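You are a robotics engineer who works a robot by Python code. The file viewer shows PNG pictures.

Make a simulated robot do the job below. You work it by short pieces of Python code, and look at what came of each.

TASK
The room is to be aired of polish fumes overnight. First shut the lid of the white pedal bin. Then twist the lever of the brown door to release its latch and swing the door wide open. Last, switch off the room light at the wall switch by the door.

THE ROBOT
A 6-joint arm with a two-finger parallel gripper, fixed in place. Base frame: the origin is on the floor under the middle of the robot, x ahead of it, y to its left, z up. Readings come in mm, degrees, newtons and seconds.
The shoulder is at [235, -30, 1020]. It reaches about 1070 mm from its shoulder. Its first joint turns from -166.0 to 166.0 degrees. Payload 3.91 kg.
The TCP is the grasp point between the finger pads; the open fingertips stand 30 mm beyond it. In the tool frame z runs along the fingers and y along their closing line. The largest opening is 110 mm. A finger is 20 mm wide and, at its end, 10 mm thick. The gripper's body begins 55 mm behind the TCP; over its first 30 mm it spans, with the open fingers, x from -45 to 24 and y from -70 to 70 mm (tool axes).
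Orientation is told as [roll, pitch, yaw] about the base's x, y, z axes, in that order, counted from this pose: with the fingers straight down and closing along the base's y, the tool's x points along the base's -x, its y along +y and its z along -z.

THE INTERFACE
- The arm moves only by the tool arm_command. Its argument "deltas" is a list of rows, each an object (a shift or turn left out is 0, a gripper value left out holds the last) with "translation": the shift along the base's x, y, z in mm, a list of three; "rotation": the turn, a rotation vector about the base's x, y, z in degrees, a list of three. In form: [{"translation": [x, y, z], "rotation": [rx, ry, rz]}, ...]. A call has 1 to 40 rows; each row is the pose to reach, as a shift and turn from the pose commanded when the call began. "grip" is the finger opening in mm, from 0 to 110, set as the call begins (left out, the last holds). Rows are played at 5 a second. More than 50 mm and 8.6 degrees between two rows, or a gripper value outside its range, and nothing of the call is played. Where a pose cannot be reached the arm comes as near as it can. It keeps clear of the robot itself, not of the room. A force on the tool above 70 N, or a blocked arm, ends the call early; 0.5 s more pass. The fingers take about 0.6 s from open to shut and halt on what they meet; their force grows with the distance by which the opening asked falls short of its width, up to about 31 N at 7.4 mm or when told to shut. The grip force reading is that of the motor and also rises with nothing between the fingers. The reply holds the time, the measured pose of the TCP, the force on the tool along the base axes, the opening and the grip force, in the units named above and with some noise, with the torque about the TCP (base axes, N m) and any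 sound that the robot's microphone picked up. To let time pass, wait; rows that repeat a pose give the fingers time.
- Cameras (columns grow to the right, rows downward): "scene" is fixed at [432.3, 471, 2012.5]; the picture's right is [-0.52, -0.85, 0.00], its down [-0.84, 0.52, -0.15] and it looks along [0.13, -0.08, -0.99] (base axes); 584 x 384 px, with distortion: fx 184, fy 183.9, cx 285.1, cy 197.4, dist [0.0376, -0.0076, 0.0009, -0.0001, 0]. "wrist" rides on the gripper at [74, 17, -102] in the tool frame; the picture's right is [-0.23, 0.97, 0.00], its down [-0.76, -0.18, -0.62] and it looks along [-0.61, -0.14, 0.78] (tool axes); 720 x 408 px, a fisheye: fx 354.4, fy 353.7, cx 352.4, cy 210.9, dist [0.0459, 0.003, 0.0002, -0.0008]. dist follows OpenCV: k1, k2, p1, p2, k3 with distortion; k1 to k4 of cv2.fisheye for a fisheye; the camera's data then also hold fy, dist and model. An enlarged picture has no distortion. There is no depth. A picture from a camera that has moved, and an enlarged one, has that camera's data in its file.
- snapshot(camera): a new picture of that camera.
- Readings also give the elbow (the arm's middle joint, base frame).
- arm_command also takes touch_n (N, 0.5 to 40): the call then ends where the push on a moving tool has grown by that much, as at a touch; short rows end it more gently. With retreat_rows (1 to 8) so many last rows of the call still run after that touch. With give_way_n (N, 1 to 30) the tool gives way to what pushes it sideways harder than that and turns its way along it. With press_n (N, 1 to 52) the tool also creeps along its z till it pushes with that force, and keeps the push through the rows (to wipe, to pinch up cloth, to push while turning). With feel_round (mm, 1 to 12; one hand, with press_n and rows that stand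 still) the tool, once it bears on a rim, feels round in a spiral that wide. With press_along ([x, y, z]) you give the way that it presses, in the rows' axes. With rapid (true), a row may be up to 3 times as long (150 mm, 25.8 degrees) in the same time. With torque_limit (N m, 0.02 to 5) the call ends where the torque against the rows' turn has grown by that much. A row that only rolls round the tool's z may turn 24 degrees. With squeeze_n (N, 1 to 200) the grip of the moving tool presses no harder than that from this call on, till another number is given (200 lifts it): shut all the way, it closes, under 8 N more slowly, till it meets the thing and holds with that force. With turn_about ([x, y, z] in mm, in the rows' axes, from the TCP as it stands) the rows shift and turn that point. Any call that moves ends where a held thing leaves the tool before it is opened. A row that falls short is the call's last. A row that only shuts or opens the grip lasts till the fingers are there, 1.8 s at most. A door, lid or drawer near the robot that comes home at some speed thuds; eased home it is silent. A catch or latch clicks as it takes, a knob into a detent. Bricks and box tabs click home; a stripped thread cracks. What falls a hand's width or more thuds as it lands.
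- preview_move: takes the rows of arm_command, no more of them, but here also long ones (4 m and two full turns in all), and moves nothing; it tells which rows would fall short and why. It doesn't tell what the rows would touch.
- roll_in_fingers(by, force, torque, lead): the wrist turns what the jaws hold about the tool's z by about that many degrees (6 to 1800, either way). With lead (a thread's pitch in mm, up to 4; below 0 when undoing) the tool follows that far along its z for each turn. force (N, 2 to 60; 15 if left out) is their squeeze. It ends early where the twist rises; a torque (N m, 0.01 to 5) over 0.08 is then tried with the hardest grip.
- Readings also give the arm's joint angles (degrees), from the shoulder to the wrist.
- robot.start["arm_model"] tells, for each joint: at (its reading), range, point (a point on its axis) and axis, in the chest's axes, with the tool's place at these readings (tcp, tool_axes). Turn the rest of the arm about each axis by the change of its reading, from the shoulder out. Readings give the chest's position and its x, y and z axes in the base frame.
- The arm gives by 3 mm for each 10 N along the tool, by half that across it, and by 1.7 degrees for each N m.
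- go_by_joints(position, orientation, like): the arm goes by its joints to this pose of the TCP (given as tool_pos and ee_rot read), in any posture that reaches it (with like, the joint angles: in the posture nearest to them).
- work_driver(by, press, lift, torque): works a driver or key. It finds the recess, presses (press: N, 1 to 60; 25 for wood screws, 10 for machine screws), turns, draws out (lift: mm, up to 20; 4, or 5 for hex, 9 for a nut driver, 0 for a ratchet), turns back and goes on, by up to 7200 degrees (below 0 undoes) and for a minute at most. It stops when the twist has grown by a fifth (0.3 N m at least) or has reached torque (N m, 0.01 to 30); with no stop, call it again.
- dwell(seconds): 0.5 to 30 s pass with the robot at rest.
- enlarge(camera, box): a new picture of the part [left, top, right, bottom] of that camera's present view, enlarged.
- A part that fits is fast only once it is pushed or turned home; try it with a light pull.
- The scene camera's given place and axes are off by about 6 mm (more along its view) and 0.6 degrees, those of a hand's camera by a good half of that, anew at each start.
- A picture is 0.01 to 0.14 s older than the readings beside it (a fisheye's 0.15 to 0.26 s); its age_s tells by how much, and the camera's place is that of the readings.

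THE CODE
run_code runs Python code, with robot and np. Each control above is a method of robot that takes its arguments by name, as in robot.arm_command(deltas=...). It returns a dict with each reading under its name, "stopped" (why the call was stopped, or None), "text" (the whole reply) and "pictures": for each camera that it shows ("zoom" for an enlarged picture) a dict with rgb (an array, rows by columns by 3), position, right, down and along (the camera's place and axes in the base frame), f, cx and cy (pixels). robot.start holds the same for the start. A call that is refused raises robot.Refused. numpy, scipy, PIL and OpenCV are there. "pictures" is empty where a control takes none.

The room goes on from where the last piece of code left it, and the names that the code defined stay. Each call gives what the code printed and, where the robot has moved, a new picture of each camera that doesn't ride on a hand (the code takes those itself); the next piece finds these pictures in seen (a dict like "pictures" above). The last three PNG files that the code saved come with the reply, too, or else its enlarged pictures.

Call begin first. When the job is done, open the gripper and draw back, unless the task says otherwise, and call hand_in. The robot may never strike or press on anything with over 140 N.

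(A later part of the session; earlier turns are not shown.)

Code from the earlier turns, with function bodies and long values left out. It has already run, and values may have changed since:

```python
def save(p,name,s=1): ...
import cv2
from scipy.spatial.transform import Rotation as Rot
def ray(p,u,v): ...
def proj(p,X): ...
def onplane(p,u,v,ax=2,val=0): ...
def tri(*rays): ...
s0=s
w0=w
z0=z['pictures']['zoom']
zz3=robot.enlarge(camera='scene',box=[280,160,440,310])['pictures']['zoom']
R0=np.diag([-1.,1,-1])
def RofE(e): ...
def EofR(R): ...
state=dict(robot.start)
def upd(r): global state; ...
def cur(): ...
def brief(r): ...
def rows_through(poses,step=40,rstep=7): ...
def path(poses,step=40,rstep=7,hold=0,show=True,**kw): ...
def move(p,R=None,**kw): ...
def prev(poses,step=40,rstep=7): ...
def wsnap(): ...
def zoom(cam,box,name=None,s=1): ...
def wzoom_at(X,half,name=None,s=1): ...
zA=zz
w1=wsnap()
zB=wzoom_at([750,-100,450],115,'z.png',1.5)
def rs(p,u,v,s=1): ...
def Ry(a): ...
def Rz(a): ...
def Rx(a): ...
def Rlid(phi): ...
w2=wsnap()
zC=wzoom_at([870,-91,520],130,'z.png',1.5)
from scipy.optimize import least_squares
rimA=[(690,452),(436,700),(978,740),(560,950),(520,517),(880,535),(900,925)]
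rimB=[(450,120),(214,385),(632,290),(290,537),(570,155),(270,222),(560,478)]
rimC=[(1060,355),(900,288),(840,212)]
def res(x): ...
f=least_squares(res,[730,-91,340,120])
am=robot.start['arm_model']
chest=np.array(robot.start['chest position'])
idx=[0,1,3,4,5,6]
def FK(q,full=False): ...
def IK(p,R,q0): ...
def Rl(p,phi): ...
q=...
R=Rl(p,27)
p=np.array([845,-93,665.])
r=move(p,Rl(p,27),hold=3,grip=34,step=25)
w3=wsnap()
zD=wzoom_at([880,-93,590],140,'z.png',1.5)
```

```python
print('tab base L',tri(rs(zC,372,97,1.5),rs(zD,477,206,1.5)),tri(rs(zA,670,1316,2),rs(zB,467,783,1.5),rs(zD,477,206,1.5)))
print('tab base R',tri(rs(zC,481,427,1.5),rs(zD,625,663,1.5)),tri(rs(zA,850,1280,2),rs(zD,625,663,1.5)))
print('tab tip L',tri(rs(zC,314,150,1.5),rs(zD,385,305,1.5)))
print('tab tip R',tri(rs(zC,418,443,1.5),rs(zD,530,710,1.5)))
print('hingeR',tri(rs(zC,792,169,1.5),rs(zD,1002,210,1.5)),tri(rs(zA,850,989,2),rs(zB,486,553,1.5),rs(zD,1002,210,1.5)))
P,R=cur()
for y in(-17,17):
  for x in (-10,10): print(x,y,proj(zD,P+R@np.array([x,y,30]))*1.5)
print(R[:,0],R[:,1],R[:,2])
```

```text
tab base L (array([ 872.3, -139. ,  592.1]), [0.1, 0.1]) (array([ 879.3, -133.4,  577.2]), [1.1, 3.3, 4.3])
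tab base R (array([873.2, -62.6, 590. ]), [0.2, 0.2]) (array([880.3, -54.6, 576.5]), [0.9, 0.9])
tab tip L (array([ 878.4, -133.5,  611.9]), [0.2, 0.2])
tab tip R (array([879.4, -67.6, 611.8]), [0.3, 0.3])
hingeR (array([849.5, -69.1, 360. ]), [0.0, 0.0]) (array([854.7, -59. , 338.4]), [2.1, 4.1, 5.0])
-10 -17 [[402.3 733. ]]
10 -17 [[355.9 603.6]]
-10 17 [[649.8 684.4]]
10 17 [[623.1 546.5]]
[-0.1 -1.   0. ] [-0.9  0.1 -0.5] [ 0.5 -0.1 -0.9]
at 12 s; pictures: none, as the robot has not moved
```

```python
views={'A':(zA,2),'B':(zB,1.5),'C':(zC,1.5),'D':(zD,1.5)}
def corr(p,c):
    # apply mount correction c=(dx,dy,dz mm in cam axes, rotvec deg in cam axes)
    M=np.stack([p['right'],p['down'],p['along']],1); M2=M@Rot.from_rotvec(c[3:6],degrees=True).as_matrix()
    q=dict(p); q['position']=p['position']+M@c[:3]; q['right'],q['down'],q['along']=M2.T; return q
pts={'tbL':dict(A=(670,1316),B=(467,783),C=(372,97),D=(477,206)),
'tbR':dict(A=(850,1280),C=(481,427),D=(625,663)),
'hR':dict(A=(850,989),B=(486,553),C=(792,169),D=(1002,210)),
'foot':dict(A=(1329,772),B=(684,430),C=(878,467),D=(1013,508)),
'plank':dict(B=(821,375),C=(920,603),D=(1056,652)),
}
floor={'foot','plank'}
# SIFT floor matches between whole pictures
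sift=cv2.SIFT_create(contrastThreshold=0.01)
allv=[w0,w1,w2,w3,zA,zB,zC,zD]
kp=[sift.detectAndCompute(cv2.createCLAHE(3.0).apply(cv2.cvtColor(v['rgb'],cv2.COLOR_RGB2GRAY)),None) for v in allv]
ms=[]
for i in range(8):
  for j in range(i+1,8):
    if i%4==j%4: continue
    for m,n in cv2.BFMatcher().knnMatch(kp[i][1],kp[j][1],k=2):
        if m.distance<0.8*n.distance:
            a=kp[i][0][m.queryIdx].pt;b=kp[j][0][m.trainIdx].pt
            A=onplane(allv[i],*a);B=onplane(allv[j],*b)
            if np.linalg.norm(A-B)<25 and A[0]<930: ms.append((i,a,j,b,A-B))
print(len(ms)); 
from collections import Counter
for k in Counter((m[0],m[2]) for m in ms).items(): print(k,np.median([m[4] for m in ms if (m[0],m[2])==k[0]],0))
PD,RD=cur()
ft=[((10,-17,30),(375,599)),((-10,-17,30),(419,724)),((10,17,30),(653,537))]
def resid(c,verbose=False):
    out=list(c[:3]/3)+list(c[3:6]/0.35)
    for n,d in pts.items():
        R_=[rs(corr(views[k][0],c),*uv,views[k][1]) for k,uv in d.items()]
        X,e=tri(*R_)
        if verbose: print(n,X,e)
        for o,dd in R_: out+=list(np.cross(X-o,dd)/np.linalg.norm(X-o)/0.002)
        if n in floor: out.append(X[2]/4)
    cv=[corr(v,c) for v in allv]
    for i,a,j,b,_ in ms: out+=list((onplane(cv[i],*a)-onplane(cv[j],*b))[:2]/6)
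    return np.array(out)
o=least_squares(resid,np.zeros(6),loss='soft_l1'); cal=o.x; print(np.round(cal,2).tolist(),o.cost); resid(cal,True)
zDc=corr(zD,cal)
for X,uv in ft: print(proj(zDc,PD+RD@np.array(X))*1.5,uv)
print('tab tip L',tri(rs(corr(zC,cal),314,150,1.5),rs(zDc,385,305,1.5)))
print('tab tip R',tri(rs(corr(zC,cal),418,443,1.5),rs(zDc,530,710,1.5)))
```

```text
789
((0, 1), 197) [ 1.7 10.   0. ]
((0, 2), 2) [-4.2 16.   0. ]
((0, 3), 8) [-0.7 17.6  0. ]
((0, 5), 5) [1.8 3.2 0. ]
((1, 2), 8) [-5.9 15.2  0. ]
((1, 3), 8) [-4.3 13.   0. ]
((1, 4), 20) [-4.  -8.1  0. ]
((1, 6), 4) [-5.2 13.   0. ]
((2, 3), 52) [ 2.6 -1.2  0. ]
((2, 4), 2) [ 2.1 -1.8  0. ]
((2, 5), 5) [  3.3 -17.5   0. ]
((2, 7), 1) [ 3.9 -0.2  0. ]
((3, 4), 6) [ -1.2 -17.7   0. ]
((3, 5), 11) [  2.4 -14.9   0. ]
((3, 6), 6) [-1.3 -1.6  0. ]
((4, 5), 260) [3.1 5.1 0. ]
((4, 6), 46) [-0.1 17.9  0. ]
((4, 7), 6) [ 1.6 15.7  0. ]
((5, 6), 109) [-3.3 14.1  0. ]
((5, 7), 12) [-1.4 16.8  0. ]
((6, 7), 21) [1.8 0.6 0. ]
[5.32, 2.92, -6.48, -0.22, -0.74, 0.15] 184.70602509793343
tbL [ 873.  -137.8  590.9] [1.6, 1.9, 1.4, 2.9]
tbR [872.9 -60.1 590.9] [2.3, 1.3, 2.7]
hR [849.  -65.9 361. ] [2.0, 0.9, 1.5, 2.4]
foot [933.5 197.    4.7] [1.7, 0.7, 1.7, 2.8]
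plank [912.7 303.5  12. ] [1.3, 2.8, 1.5]
[[337.4 587.3]] (375, 599)
[[384.7 712.2]] (419, 724)
[[591.5 530.8]] (653, 537)
tab tip L (array([ 875.1, -133.3,  614.4]), [1.4, 1.4])
tab tip R (array([873.4, -68.5, 618.7]), [1.0, 1.0])
at 12 s; pictures: none, as the robot has not moved
```

```python
vi={'A':0,'B':1,'C':2,'D':3}
import random; random.seed(0)
msub=random.sample(ms,200)
P1,R1=np.array([559.1,-305.4,1099.3]),RofE([0,0,0])
def ftres(c):
    out=[]
    z=corr(zD,c)
    for X,uv in ft: out+=list((proj(z,PD+RD@np.array(X))[0]*1.5-uv)/8)
    z=corr(zB,c)
    for X,uv in [((10,55,30),(517,597)),((-10,55,30),(518,763))]: out+=list((proj(z,P1+R1@np.array(X))[0]*1.5-uv)/8)
    z=corr(zC,c); P2,R2=np.array([740.6,-85.7,789.8]),RofE([-19.8,0.2,89.9])
    for X,uv in [((10,-55,30),(214,710)),((-10,-55,30),(279,833))]: out+=list((proj(z,P2+R2@np.array(X))[0]*1.5-uv)/8)
    return out
def resid2(x,verbose=False):
    c=x[:6]; e_=x[6:].reshape(4,6)
    out=list(c[:3]/3)+list(c[3:6]/0.35)+list((e_/[1.5,1.5,1.5,.15,.15,.15]).ravel())+ftres(c)
    for n,d in pts.items():
        R_=[rs(corr(views[k][0],c+e_[vi[k]]),*uv,views[k][1]) for k,uv in d.items()]
        X,e=tri(*R_)
        if verbose: print(n,X,e)
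        for o,dd in R_: out+=list(np.cross(X-o,dd)/np.linalg.norm(X-o)/0.001)
        if n in floor: out.append(X[2]/3)
    cv=[corr(v,c+e_[i%4]) for i,v in enumerate(allv)]
    for i,a,j,b,_ in msub: out+=list((onplane(cv[i],*a)-onplane(cv[j],*b))[:2]/3)
    return np.array(out)
o=least_squares(resid2,np.zeros(30),loss='soft_l1',max_nfev=15); print(np.round(o.x.reshape(5,6),2).tolist(),o.cost); resid2(o.x,True); print(np.array(ftres(o.x[:6]))*8)
cal=o.x[:6]; e_=o.x[6:].reshape(4,6)
print('tab tip L',tri(rs(corr(zC,cal+e_[2]),314,150,1.5),rs(corr(zD,cal+e_[3]),385,305,1.5)))
print('tab tip R',tri(rs(corr(zC,cal+e_[2]),418,443,1.5),rs(corr(zD,cal+e_[3]),530,710,1.5)))
```

```text
[[0.15, 0.35, 0.44, -0.27, -0.47, 0.23], [-0.03, 0.08, 0.15, -0.01, -0.02, -0.11], [1.02, 0.5, -0.02, -0.01, 0.04, 0.02], [0.48, -0.28, -0.35, -0.01, 0.03, 0.05], [0.07, -0.39, -0.18, -0.01, -0.07, -0.01]] 67.06908191996186
tbL [ 875.3 -138.1  589.4] [0.1, 0.2, 0.2, 0.0]
tbR [875.9 -60.9 589.2] [0.0, 0.1, 0.1]
hR [853.3 -65.5 356.1] [0.2, 0.5, 0.1, 0.4]
foot [935.8 197.4   3.8] [0.8, 0.2, 0.4, 0.5]
plank [918.4 310.5  -1.2] [0.4, 0.9, 0.5]
[-12.1  -3.6  -8.9   1.3 -22.2  -0.6   3.1  15.6   2.1  14.8   4.3 -15.4
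   9.   -8.4]
tab tip L (array([ 880.7, -132.6,  610.7]), [0.0, 0.0])
tab tip R (array([881.5, -66.5, 611.7]), [0.4, 0.4])
at 12 s; pictures: none, as the robot has not moved
```

```python
cA,cB,cC,cD=[corr(v,cal+e_[i]) for i,v in enumerate((zA,zB,zC,zD))]
cw3=corr(w3,cal+e_[3]); cw2=corr(w2,cal+e_[2])
rimD=[(900,162),(780,118),(1040,85),(1000,131),(830,150)]
def res(x):
    out=[]
    for p,s_,pp in ((cA,2,rimA),(cB,1.5,rimB),(cC,1.5,rimC),(cw3,1.5,rimD)):
        for u,v in pp:
            o,d=rs(p,u,v,s_); X=o+d*(x[2]-o[2])/d[2]; out.append(np.hypot(X[0]-x[0],X[1]-x[1])-x[3])
    return out
f=least_squares(res,[730,-91,340,120]); print('rim',f.x,np.array(res(f.x)))
# lid underside disc
lid=[(cA,2,[(900,987),(1037,1090),(960,1205),(700,1303),(560,1280),(511,1200),(600,1082)]),(cB,1.5,[(540,552),(272,675),(330,603),(350,753),(450,773),(680,590)]),(cC,1.5,[(383,30),(420,270),(520,467),(640,560),(750,485),(794,230)]),(cD,1.5,[(494,30),(515,280),(600,590),(1003,250),(960,590)])]
def res(x):
    th=np.radians(x[3]); n=np.array([np.sin(th),0,np.cos(th)]); c=x[:3]; out=[]
    for p,s_,pp in lid:
        for u,v in pp:
            o,d=rs(p,u,v,s_); X=o+d*((c-o)@n)/(d@n); out.append((np.linalg.norm(X-c)-x[4])*abs(d@n)**.5)
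    return out
f=least_squares(res,[865,-99,475,95,120]); print('lid',f.x,np.array(res(f.x)))
print('hingeL',tri(rs(cA,716,1020,2),rs(cB,380,577,1.5)))
print('skirt top',tri(rs(cA,1350,850,2),rs(cB,728,480,1.5),rs(cC,833,527,1.5)))
```

```text
rim [ 730.  -100.   344.7  123.4] [ 0.8 -0.8  0.6  1.5 -0.7 -1.  -2.3 -0.2  0.2  1.  -0.1  1.   0.6 -0.1
  1.2  1.5 -0.3 -0.9 -1.1 -1.4  0.5  0.3]
lid [862.  -98.5 474.   94.4 121.7] [ 0.8 -0.2 -0.4 -1.2 -0.8  1.3  0.1 -0.2  1.4  0.1 -2.7 -1.3 -0.4 -0.4
  3.1  0.7 -0.3 -0.6 -0.2 -0.6  0.5  1.7 -0.4 -0.2]
hingeL (array([ 853.4, -133.5,  356.2]), [0.4, 0.4])
skirt top (array([946.6, 196.2, 101.9]), [0.6, 1.5, 1.9])
at 12 s; pictures: none, as the robot has not moved
```

```python
H=np.array([855,-99.5,349.])
def lidpose(th,phi,cy,az_=14):
    t=np.radians(th); T=H+264.5*np.array([-np.cos(t),0,np.sin(t)])+5.5*np.array([np.sin(t),0,np.cos(t)])
    R=Rl(T,phi); return T-az_*R[:,2]+cy*R[:,1],R   # cy>0: tab lies toward the back finger
p,R=lidpose(94.4,27,13); print(p)
r=move(p-35*R[:,2],R,grip=40,hold=2,step=10)
r=move(p,R,hold=2,step=5,touch_n=3)
w=wsnap(); save(w,'w.png',1.5); zoom('scene',[295,120,355,190],'z.png',1.5);
```

```text
[862.9 -97.6 618.9]
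t 12.7 pos [844.8, -95.5, 648.2] rot [-27.0, -0.2, 84.1] F [0.6, 0.2, 0.8] T [0.01, 0.03, 0.01] w 39.9 gf 0.0 stop None
   q [6.2, 54.3, 0.0, 111.2, -1.5, -12.4, -88.7] elbow [606.5, -68.6, 1234.7] {}
t 14.7 pos [864.1, -97.0, 618.4] rot [-27.0, -0.2, 84.0] F [-0.7, -0.8, 0.3] T [-0.03, -0.02, 0.01] w 39.9 gf 0.1 stop None
   q [6.2, 59.0, 0.0, 106.1, -1.4, -12.0, -88.7] elbow [620.7, -71.3, 1204.5] {}
at 15 s; pictures: scene, w.png, z.png
```

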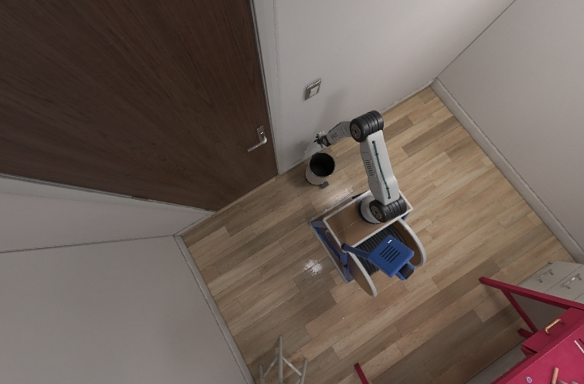

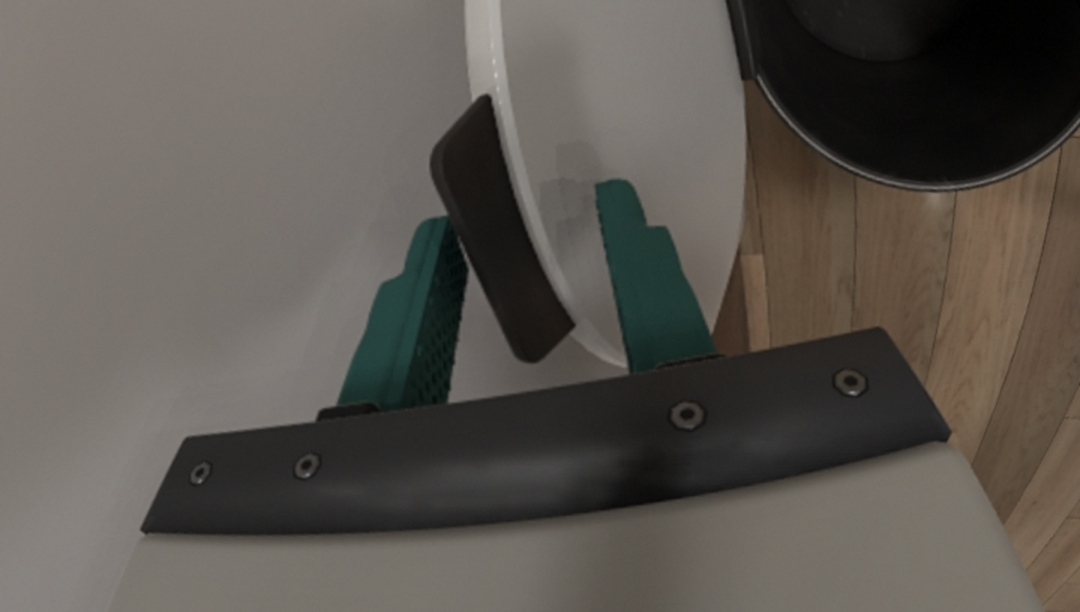

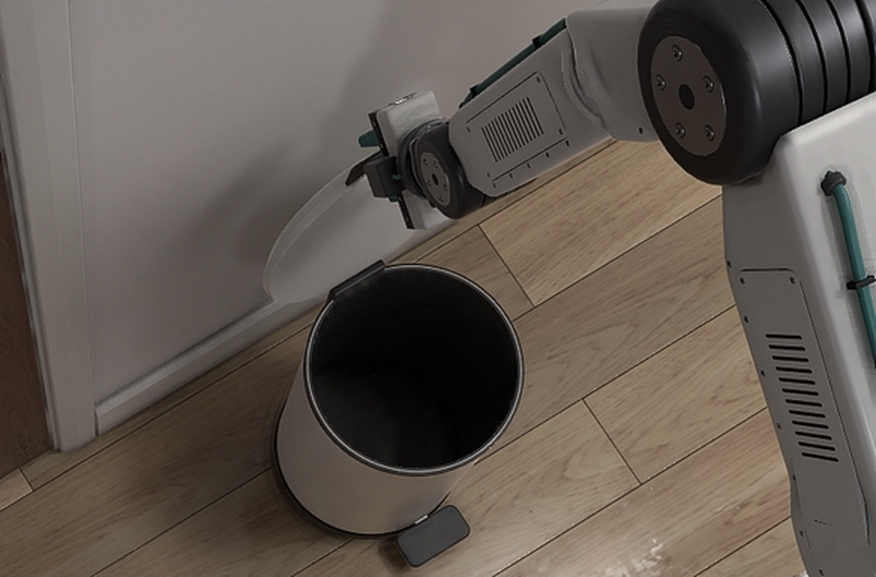

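```python
poses=[lidpose(th,27,14) for th in np.arange(92,73,-2.)]
r=path(poses,hold=2,touch_n=7); print(r['text'])
w=wsnap(); save(w,'w.png',1.5); zoom('scene',[295,120,355,190],'z.png',1.5);
```

```text
t 19.1 pos [770.1, -96.4, 612.3] rot [-26.8, 0.2, 82.5] F [0.1, -0.1, -0.3] T [-0.01, 0.0, -0.01] w 39.9 gf 0.0 stop None
   q [7.0, 56.5, 0.0, 120.3, 1.0, -23.6, -90.6] elbow [614.8, -75.1, 1221.1] {}
time: 19.1
tool_pos: [770.1, -96.4, 612.3]
ee_rot: [-26.8, 0.2, 82.5]
wrist_force: [0.1, -0.1, -0.3]
mean force: [0.13, -0.18, 0.24]
ft_torque: [-0.01, 0.0, -0.01]
gripper_width: 39.9
gripper_force: 0.0
joint angles: [7.0, 56.5, 0.0, 120.3, 1.0, -23.6, -90.6]
elbow: [614.8, -75.1, 1221.1]
joints allow a turn about the tool's z of: [260.0, -80.0]
chest position: [236.1, -0.1, 1019.9]
chest axes: [[1.0, 0.0, -0.0001], [0.0, 1.0, 0.0], [0.0001, 0.0, 1.0]]
at 19 s; pictures: scene, w.png, z.png
```

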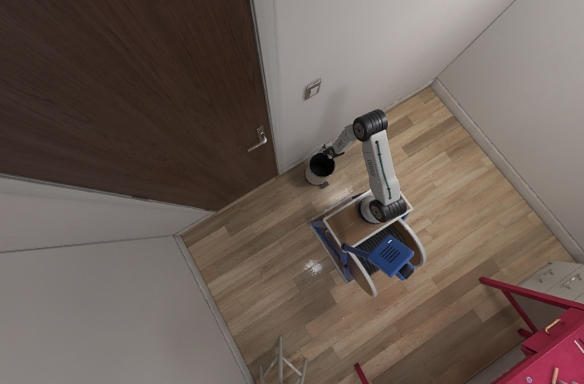

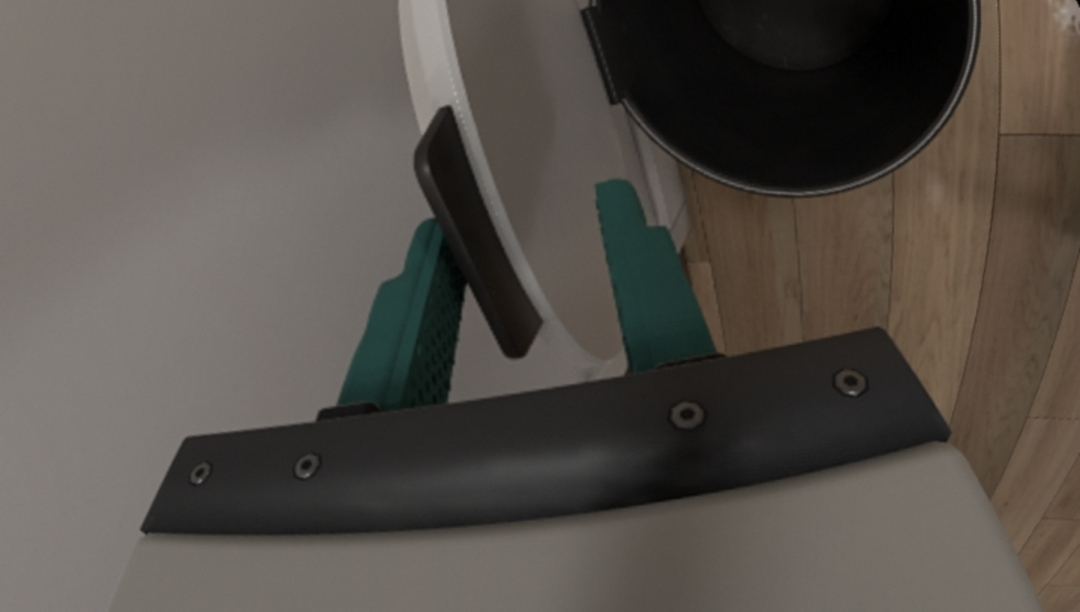

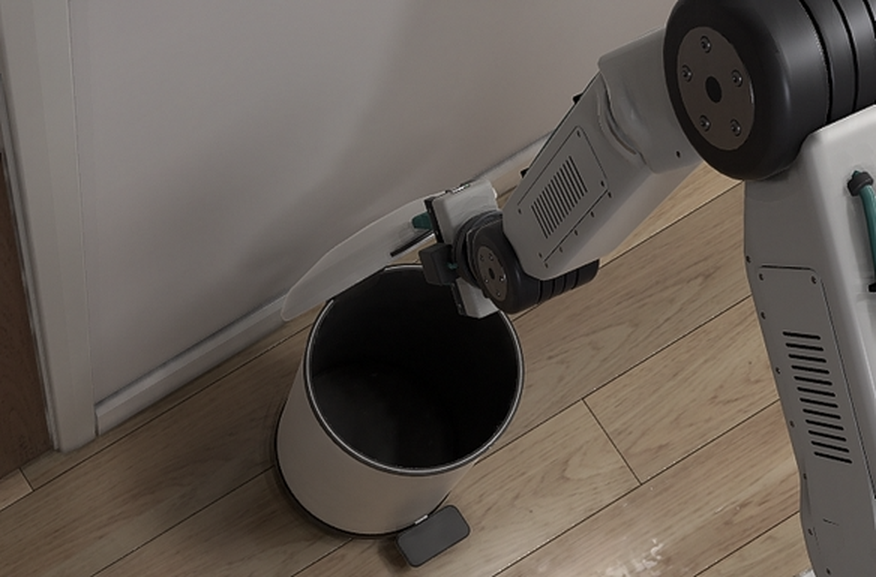

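```python
poses=[lidpose(th,27+(74-th)*3/14,14,15) for th in np.arange(72,61,-2.)]
r=path(poses,hold=1,touch_n=7)
if not r['stopped']:
    r=path([lidpose(62,30,0,15),lidpose(62,30,0,4)],step=6,hold=1,touch_n=4)
w=wsnap(); save(w,'w0.png',1.5)
if not r['stopped']:
    def sched(th):
        return np.interp(th,[0,20,40,62],[52,44,37,30]),np.interp(th,[0,20,40,62],[-9,-6,-2,0]),np.interp(th,[0,20,40,62],[12,8,5,4])
    r=path([lidpose(th,*sched(th)) for th in np.arange(60,39,-2.)],hold=2,touch_n=7); print(r['text'])
w=wsnap(); save(w,'w.png',1.5); zoom('scene',[295,130,355,200],'z.png',1.5);
```

```text
t 21.8 pos [714.9, -97.3, 592.1] rot [-29.7, -0.1, 82.5] F [-0.5, -0.2, -1.0] T [-0.01, 0.02, -0.01] w 40.1 gf 0.3 stop None
   q [8.2, 59.6, 0.0, 127.1, -0.8, -36.4, -89.9] elbow [622.7, -88.0, 1202.1] {}
t 23.2 pos [727.9, -96.6, 597.2] rot [-30.0, 0.1, 82.1] F [-2.2, 1.0, -0.3] T [0.02, 0.01, 0.01] w 40.1 gf 0.1 stop stopped in row 4: the force on the tool changed by as much as was asked; the commanded pose now lies on the row's line, as far along as the tool got
   q [7.8, 58.8, 0.0, 126.0, 0.2, -34.8, -90.1] elbow [620.9, -82.5, 1207.4] {}
at 23 s; pictures: scene, w0.png, w.png, z.png
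```

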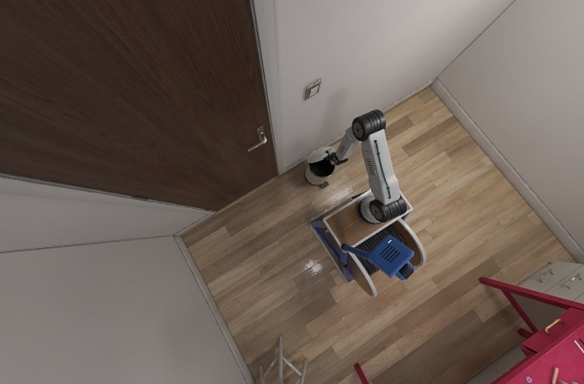

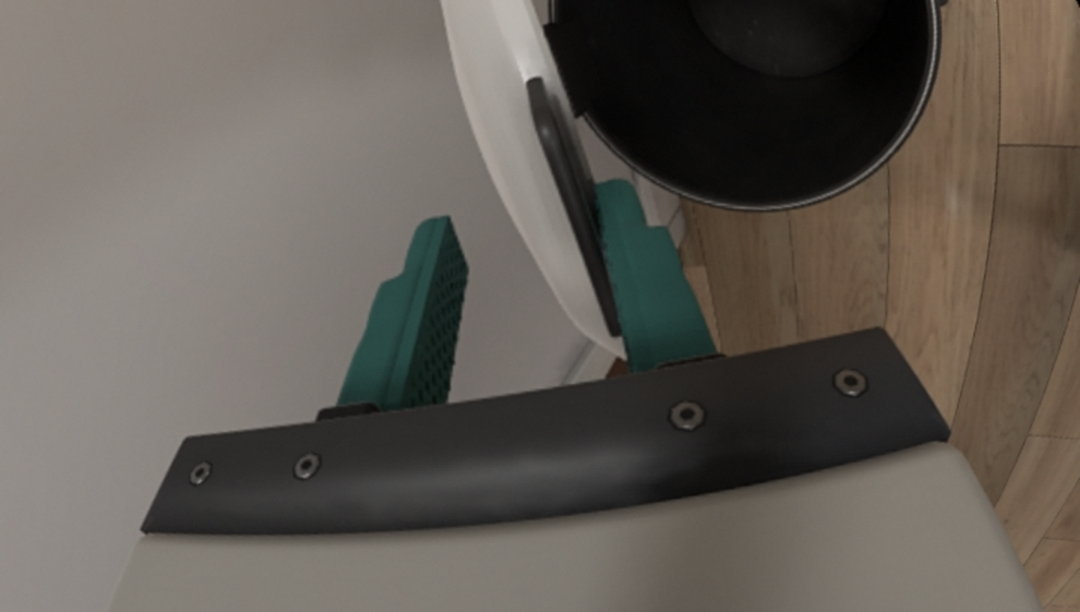

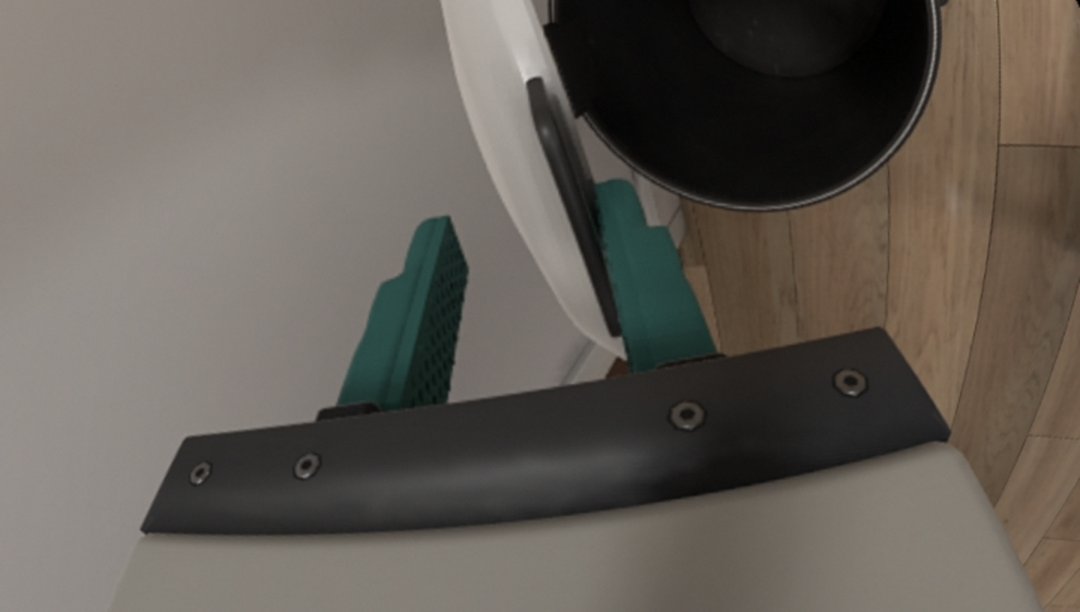

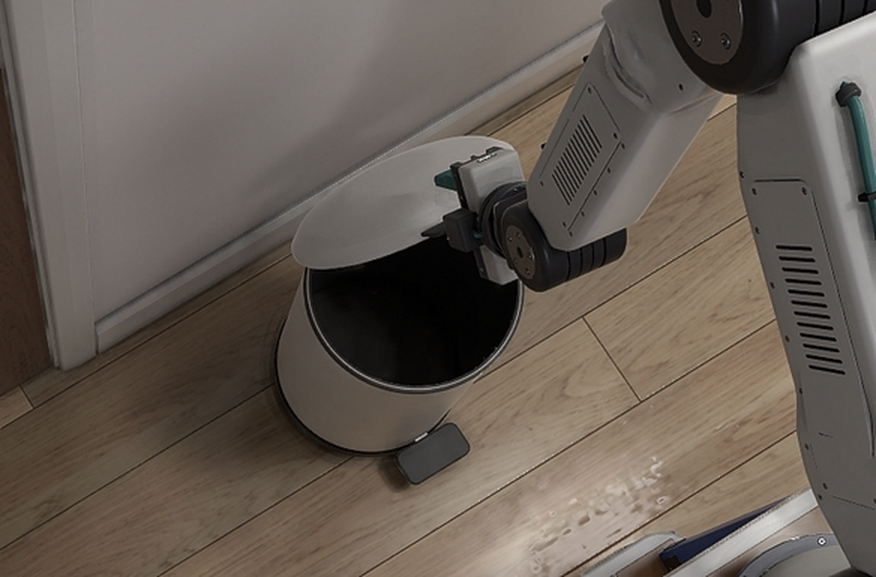

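```python
def sched(th):
    return np.interp(th,[0,20,40,58],[50,46,40,32]),-17,np.interp(th,[0,20,40,58],[14,14,15,17])
r=path([lidpose(th,*sched(th)) for th in np.arange(58,39,-2.)],hold=1,touch_n=7)
w=wsnap(); save(w,'w0.png',1.5)
if not r['stopped']:
    r=path([lidpose(th,*sched(th)) for th in np.arange(38,19,-2.)],hold=2,touch_n=7); print(r['text'])
w=wsnap(); save(w,'w.png',1.5); zoom('scene',[295,135,355,205],'z.png',1.5);
```

```text
t 27.5 pos [658.8, -103.3, 544.5] rot [-39.8, 0.0, 80.6] F [-0.3, -0.2, -0.9] T [0.0, 0.01, -0.02] w 40.1 gf 0.2 stop None
   q [9.9, 71.5, 0.0, 130.4, -0.4, -61.7, -90.1] elbow [652.2, -100.0, 1119.8] {}
t 31.8 pos [611.0, -98.5, 467.6] rot [-46.2, 0.2, 79.3] F [0.6, 0.5, -1.7] T [0.02, 0.0, -0.01] w 40.2 gf 0.1 stop None
   q [10.0, 88.0, 0.0, 124.6, 0.6, -78.8, -89.7] elbow [657.8, -103.8, 996.0] {}
time: 31.8
tool_pos: [611.0, -98.5, 467.6]
ee_rot: [-46.2, 0.2, 79.3]
wrist_force: [0.6, 0.5, -1.7]
mean force: [-0.35, 0.17, -1.17]
ft_torque: [0.02, 0.0, -0.01]
gripper_width: 40.2
gripper_force: 0.1
joint angles: [10.0, 88.0, 0.0, 124.6, 0.6, -78.8, -89.7]
elbow: [657.8, -103.8, 996.0]
joints allow a turn about the tool's z of: [260.0, -80.0]
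chest position: [236.1, -0.1, 1019.9]
chest axes: [[1.0, 0.0, -0.0001], [0.0, 1.0, 0.0], [0.0001, 0.0, 1.0]]
at 32 s; pictures: scene, w0.png, w.png, z.png
```

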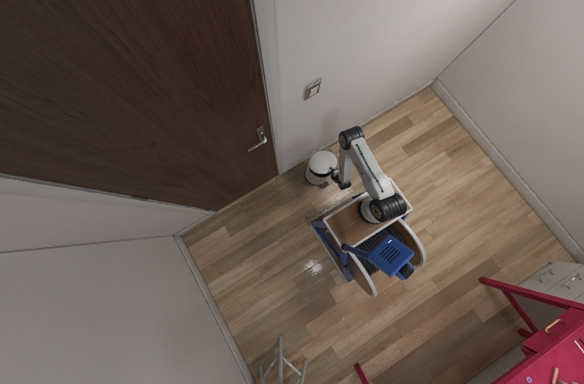

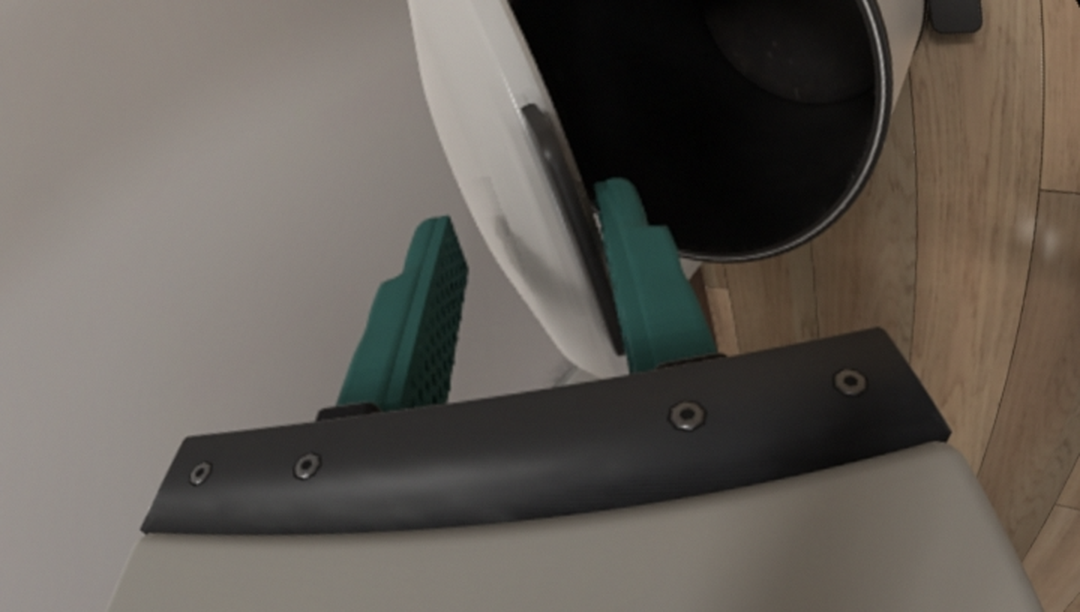

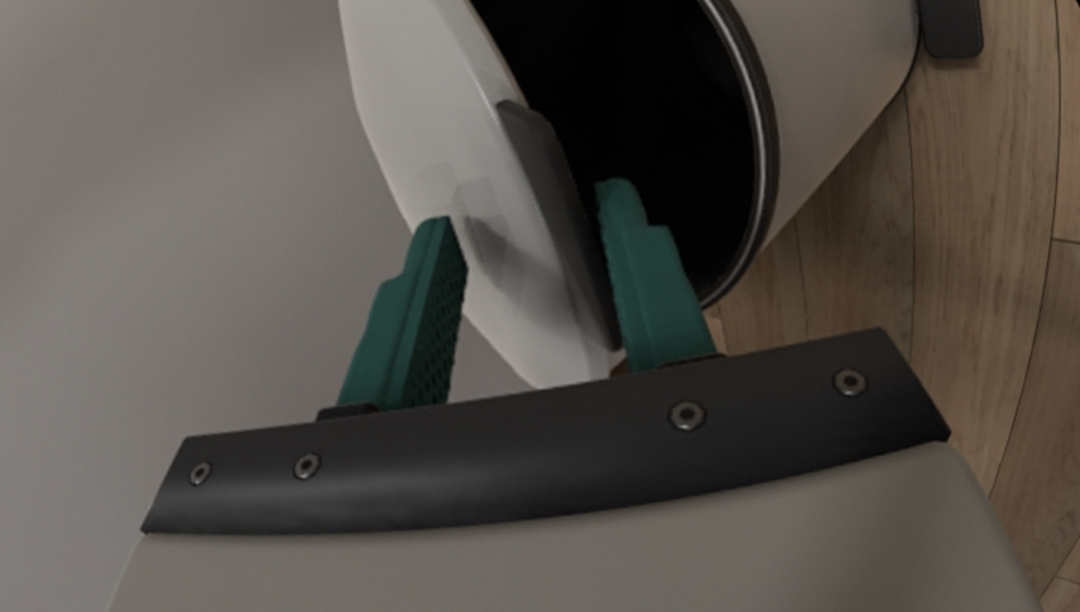

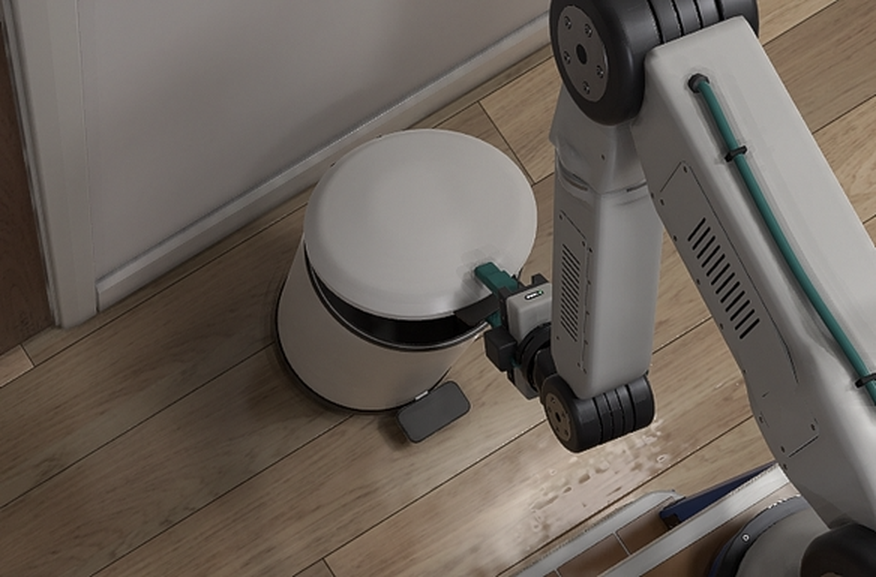

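```python
def sched(th):
    return np.interp(th,[0,20],[50,46]),-17,np.interp(th,[0,8,20],[17,17,14])
r=path([lidpose(th,*sched(th)) for th in [18,16,14,12,10,8,6,5,4,3,2,1.5,1,.5,0,-.5]],hold=3,touch_n=5); print(r['text'])
w=wsnap(); save(w,'w.png',1.5); zoom('scene',[295,135,355,205],'z.png',1.5);
```

```text
t 37.0 pos [587.6, -98.6, 376.6] rot [-50.2, -0.4, 79.0] F [-2.1, 2.2, 0.1] T [0.03, -0.09, 0.08] w 40.3 gf 1.0 stop None
   q [11.2, 102.5, 0.0, 112.0, -0.3, -84.6, -89.8] elbow [637.9, -109.1, 889.0] {}
time: 37.0
tool_pos: [587.6, -98.6, 376.6]
ee_rot: [-50.2, -0.4, 79.0]
wrist_force: [-2.1, 2.2, 0.1]
mean force: [-2.47, 1.68, -0.2]
ft_torque: [0.03, -0.09, 0.08]
gripper_width: 40.3
gripper_force: 1.0
joint angles: [11.2, 102.5, 0.0, 112.0, -0.3, -84.6, -89.8]
elbow: [637.9, -109.1, 889.0]
joints allow a turn about the tool's z of: [260.0, -80.0]
chest position: [236.1, -0.1, 1019.9]
chest axes: [[1.0, 0.0001, -0.0001], [-0.0001, 1.0, 0.0], [0.0001, 0.0, 1.0]]
at 37 s; pictures: scene, w.png, z.png
```

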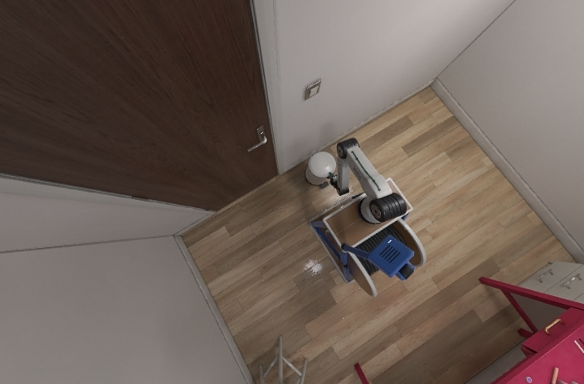

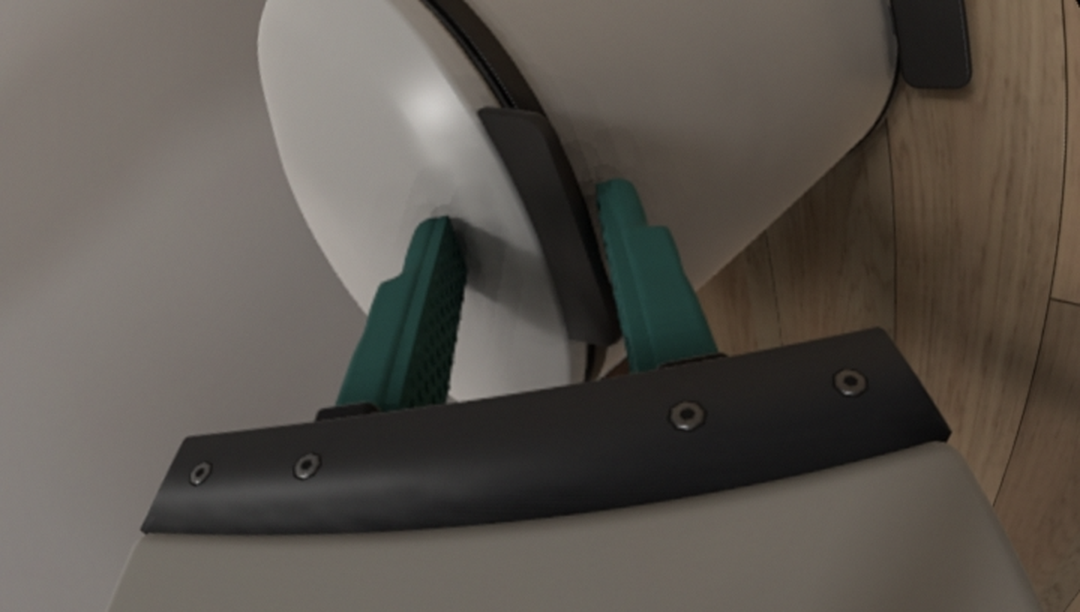

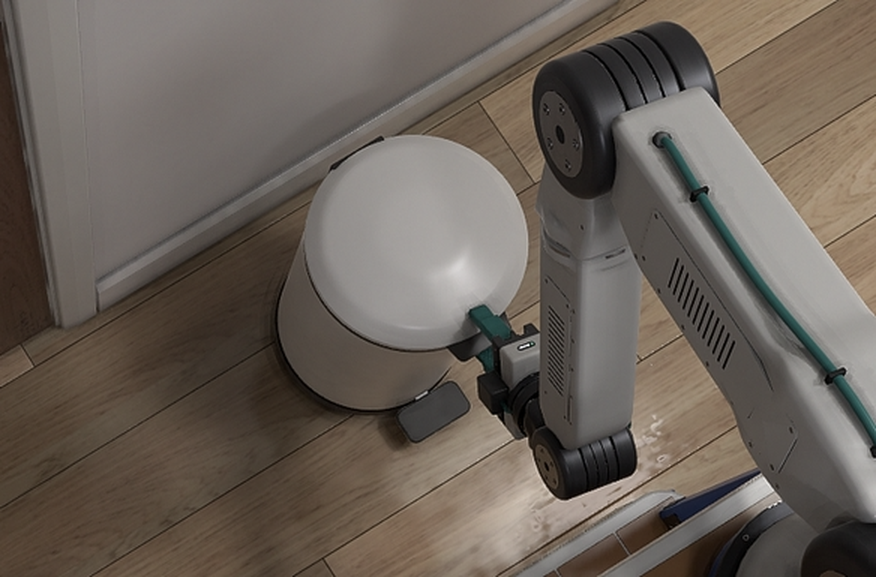

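```python
P,R=cur()
r=move(P,R,grip=66,hold=3)
p1=P-28*R[:,2]
r=move(p1,R,step=7,hold=1,touch_n=5)
w=wsnap(); save(w,'w.png',1.5); zl=wzoom_at([612,-130,348],90,'z.png',1.3)
```

```text
t 38.4 pos [588.4, -98.2, 376.8] rot [-50.2, -0.4, 79.0] F [-0.3, 0.2, 0.2] T [-0.02, 0.01, -0.01] w 65.8 gf 0.1 stop None
   q [11.3, 102.5, 0.0, 111.9, -0.4, -84.5, -89.8] elbow [638.8, -109.8, 886.0] {}
t 40.0 pos [567.2, -96.1, 394.3] rot [-50.2, -0.3, 79.1] F [-0.2, -0.7, 0.0] T [0.03, -0.02, -0.01] w 65.8 gf 0.1 stop None
   q [11.8, 101.9, 0.0, 116.0, -0.8, -87.9, -90.2] elbow [639.0, -115.1, 891.3] {}
at 40 s; pictures: scene, w.png, z.png
```

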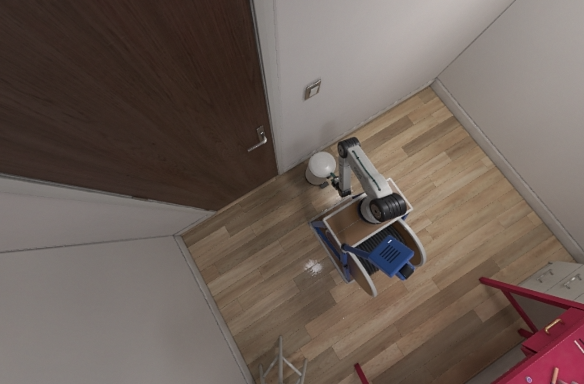

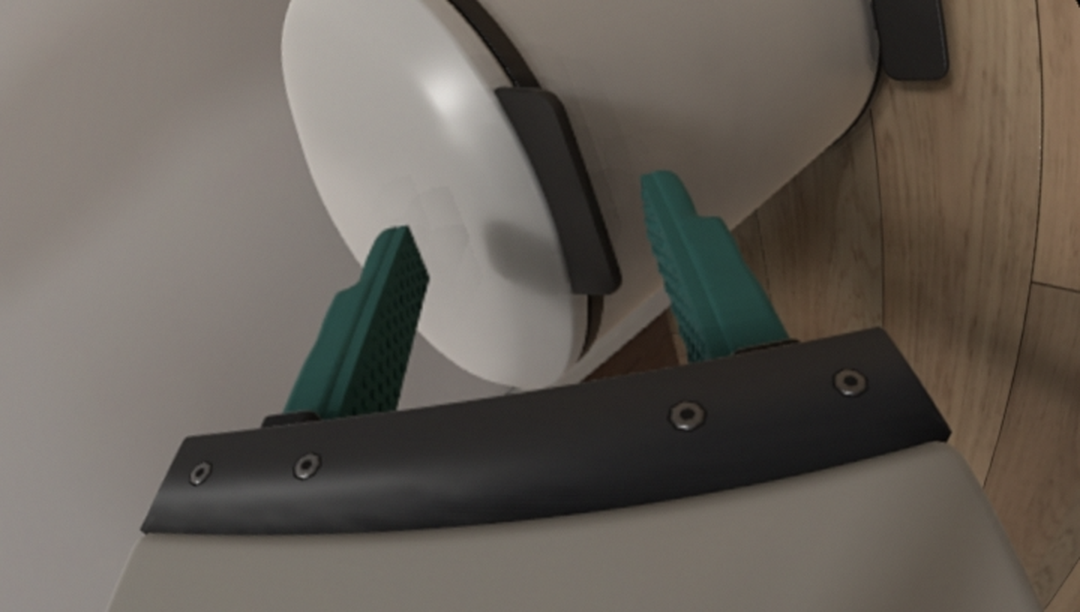

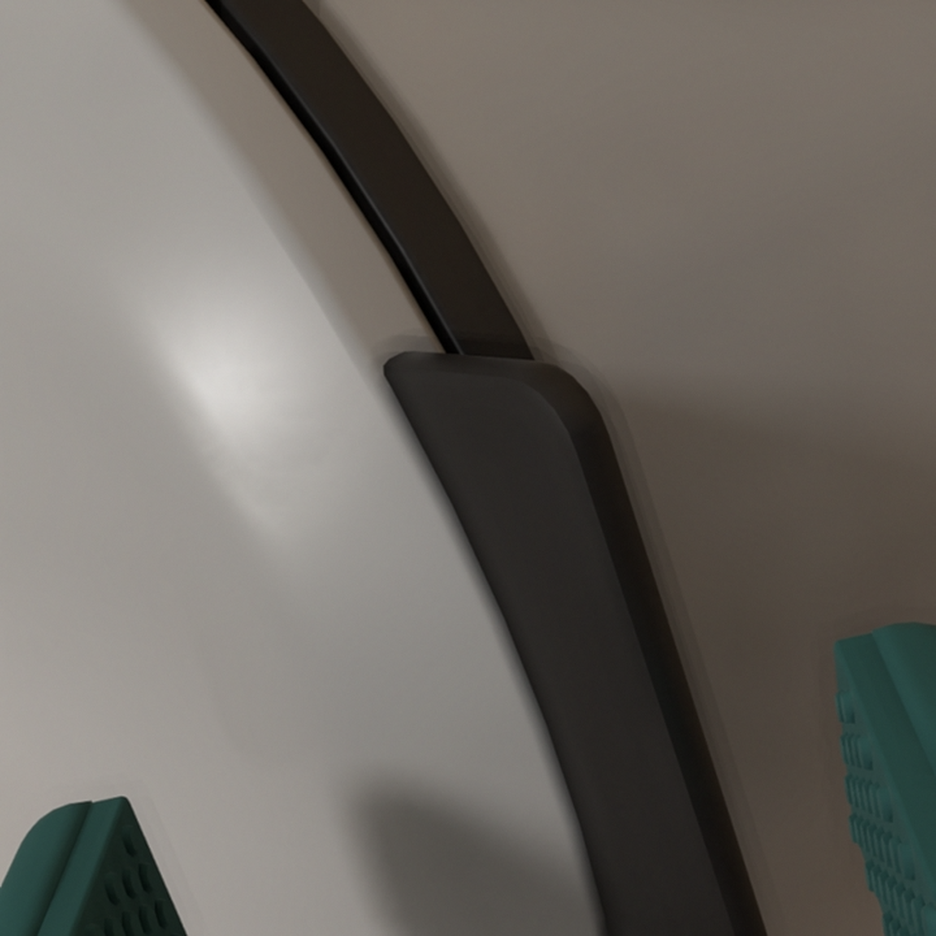

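```python
P,R=cur()
pa=np.array([565,-95,460.]); pb=np.array([680,-95,640.]); pc=np.array([760,-91,820.])
r=path([(pa,Rl(pa,42)),(pb,Rl(pb,40)),(pc,Rl(pc,50))],step=30,hold=1)
zs1=zoom('scene',[235,115,285,165],'z.png',1.6)
zs2=zoom('scene',[0,140,240,260],'z2.png',2)
zs3=zoom('scene',[295,70,335,110],'z3.png',1.6)
for n,(u,v) in dict(rose=(172,200),sw=(315,82)).items(): print(n,onplane(z0,u,v,0,947))
print('lever',onplane(z0,135,246,0,895),onplane(z0,182,220,0,895))
```

```text
t 43.9 pos [760.7, -89.8, 820.7] rot [-49.7, 0.0, 83.3] F [-0.4, 0.3, 0.0] T [-0.02, -0.01, 0.01] w 65.8 gf 0.1 stop None
   q [6.5, 30.6, 0.0, 139.1, 0.3, -39.4, -89.9] elbow [491.2, -60.1, 1365.7] {}
rose [ 947.   312.3 1015.8]
sw [ 947.   -18.1 1137.8]
lever [ 895.   427.9 1027.3] [ 895.   318.2 1023.2]
at 44 s; pictures: scene, z.png, z2.png, z3.png
```

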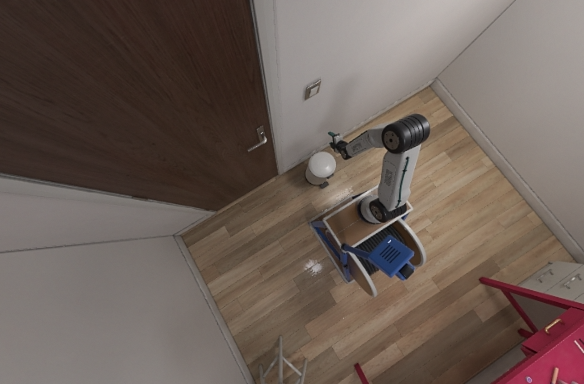

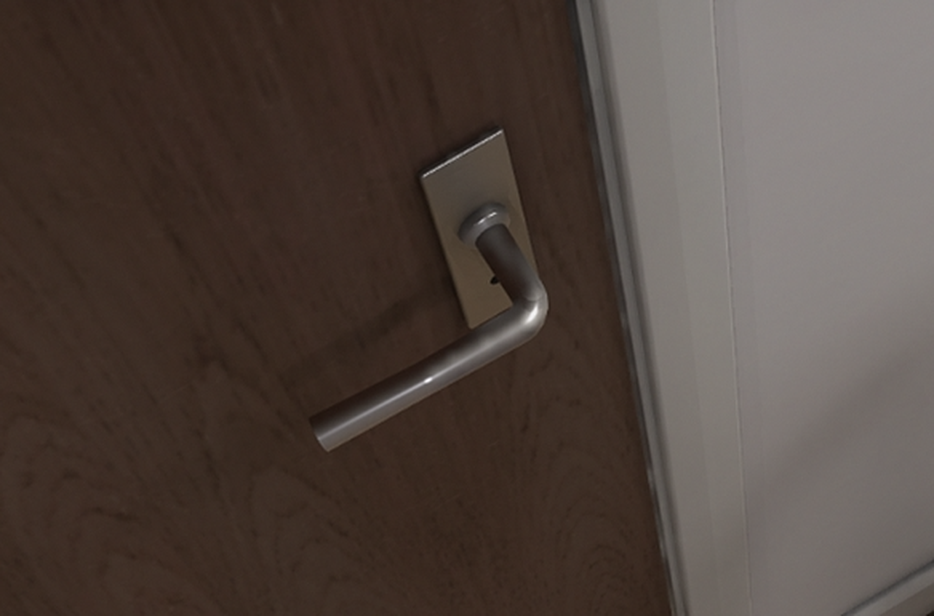

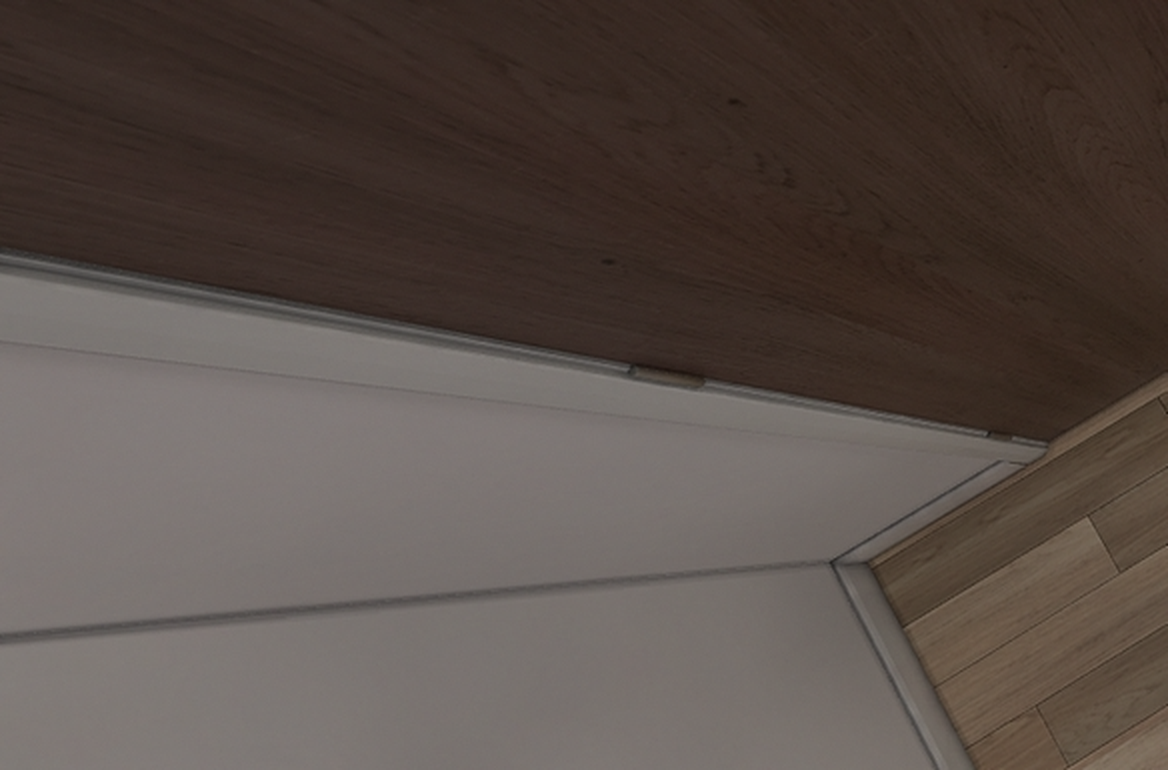

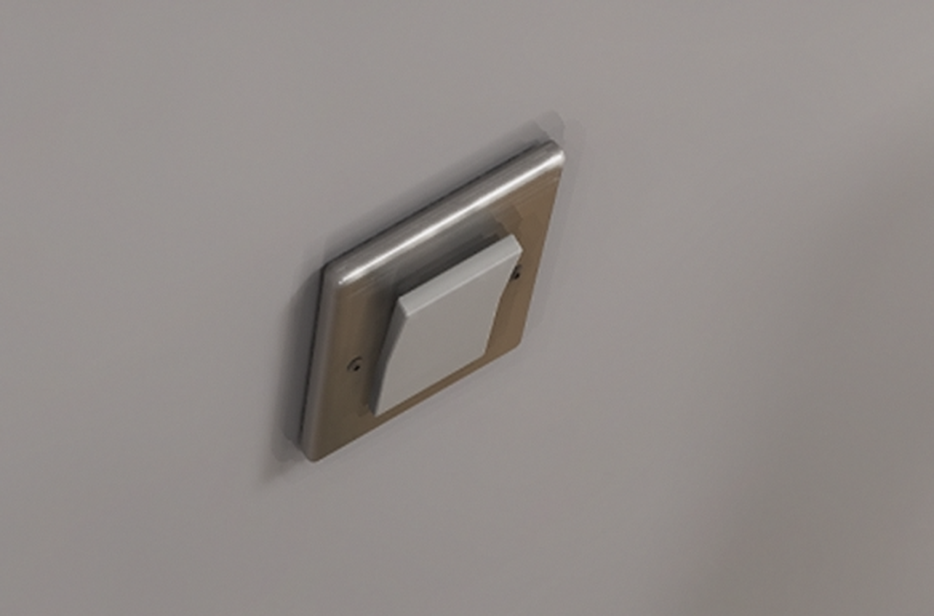

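```python
for n,(u,v) in dict(stool1=(702,843),stool2=(765,900),stool3=(652,913)).items(): 
    X=onplane(s0,u/2.5,v/2.5); print(n,X,np.hypot(X[0]-940,X[1]-1050))
print('door hinge foot',onplane(zs2,1049/2,445/2), 'knuckle',[rs(zs2,u,v,2) for u,v in [(668,378)]],onplane(zs2,668/2,378/2,0,940))
Hd=np.array([940,1050,0.]); S=np.array([895,315,1025.])
Rf=Rlid(90)
def doorpose(al,tw,L=85,Rg=Rf):
    p=S+Rx(-tw)@np.array([0,L,0]); R=Rx(-tw)@Rg
    return Hd+Rz(-al)@(p-Hd),Rz(-al)@R
q=np.array(state['joint angles'])
for al,tw in [(0,0),(0,45),(8,45),(8,0),(20,0),(30,0),(35,0)]:
    p,R=doorpose(al,tw); q,e=IK(p,R,q); print(al,tw,p,q,round(e,1),[x.round() for x in FK(q,True)[2][2:5:2]])
```

```text
stool1 [-461.9 1070.8    0. ] 1402.054080026358
stool2 [-751.2  965.4    0. ] 1693.3108451629823
stool3 [-561.5 1354.1    0. ] 1531.9842402110357
door hinge foot [ 944.9 1027.3    0. ] knuckle [(array([ 432.3,  471. , 2012.5]), array([ 0.4,  0.5, -0.8]))] [ 940.  1033.8 1057.8]
0 0 [ 895.  400. 1025.] [ -43.5   40.4    0.    98.3   51.6  -61.4 -121.2] 0.0 [array([ 461.,  183., 1321.]), array([ 690.,  400., 1025.])]
0 45 [895.  375.1 964.9] [ -41.8   44.7    0.   101.    47.2  -65.1 -159.5] 0.0 [array([ 483.,  191., 1297.]), array([690., 375., 965.])]
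8 45 [801.5 387.9 964.9] [ -50.9   41.9    0.   107.1   62.7  -74.6 -162.2] 0.0 [array([ 436.,  217., 1312.]), array([599., 416., 965.])]
8 0 [ 805.   412.6 1025. ] [ -52.2   37.7    0.   103.6   65.9  -71.9 -124.8] 0.0 [array([ 417.,  203., 1335.]), array([ 602.,  441., 1025.])]
20 0 [ 675.4  454.6 1025. ] [ -66.    38.7    0.   101.7   86.9  -87.5 -129.6] 0.0 [array([ 358.,  245., 1330.]), array([ 483.,  525., 1025.])]
30 0 [ 576.   509.6 1025. ] [ -75.8   44.1    0.    90.9  101.3 -101.1 -133.9] 0.0 [array([ 317.,  289., 1300.]), array([ 399.,  612., 1025.])]
35 0 [ 530.3  543.4 1025. ] [ -79.6   48.5    0.    82.2  106.7 -108.4 -136.6] 0.0 [array([ 299.,  314., 1274.]), array([ 362.,  661., 1025.])]
at 44 s; pictures: none, as the robot has not moved
```

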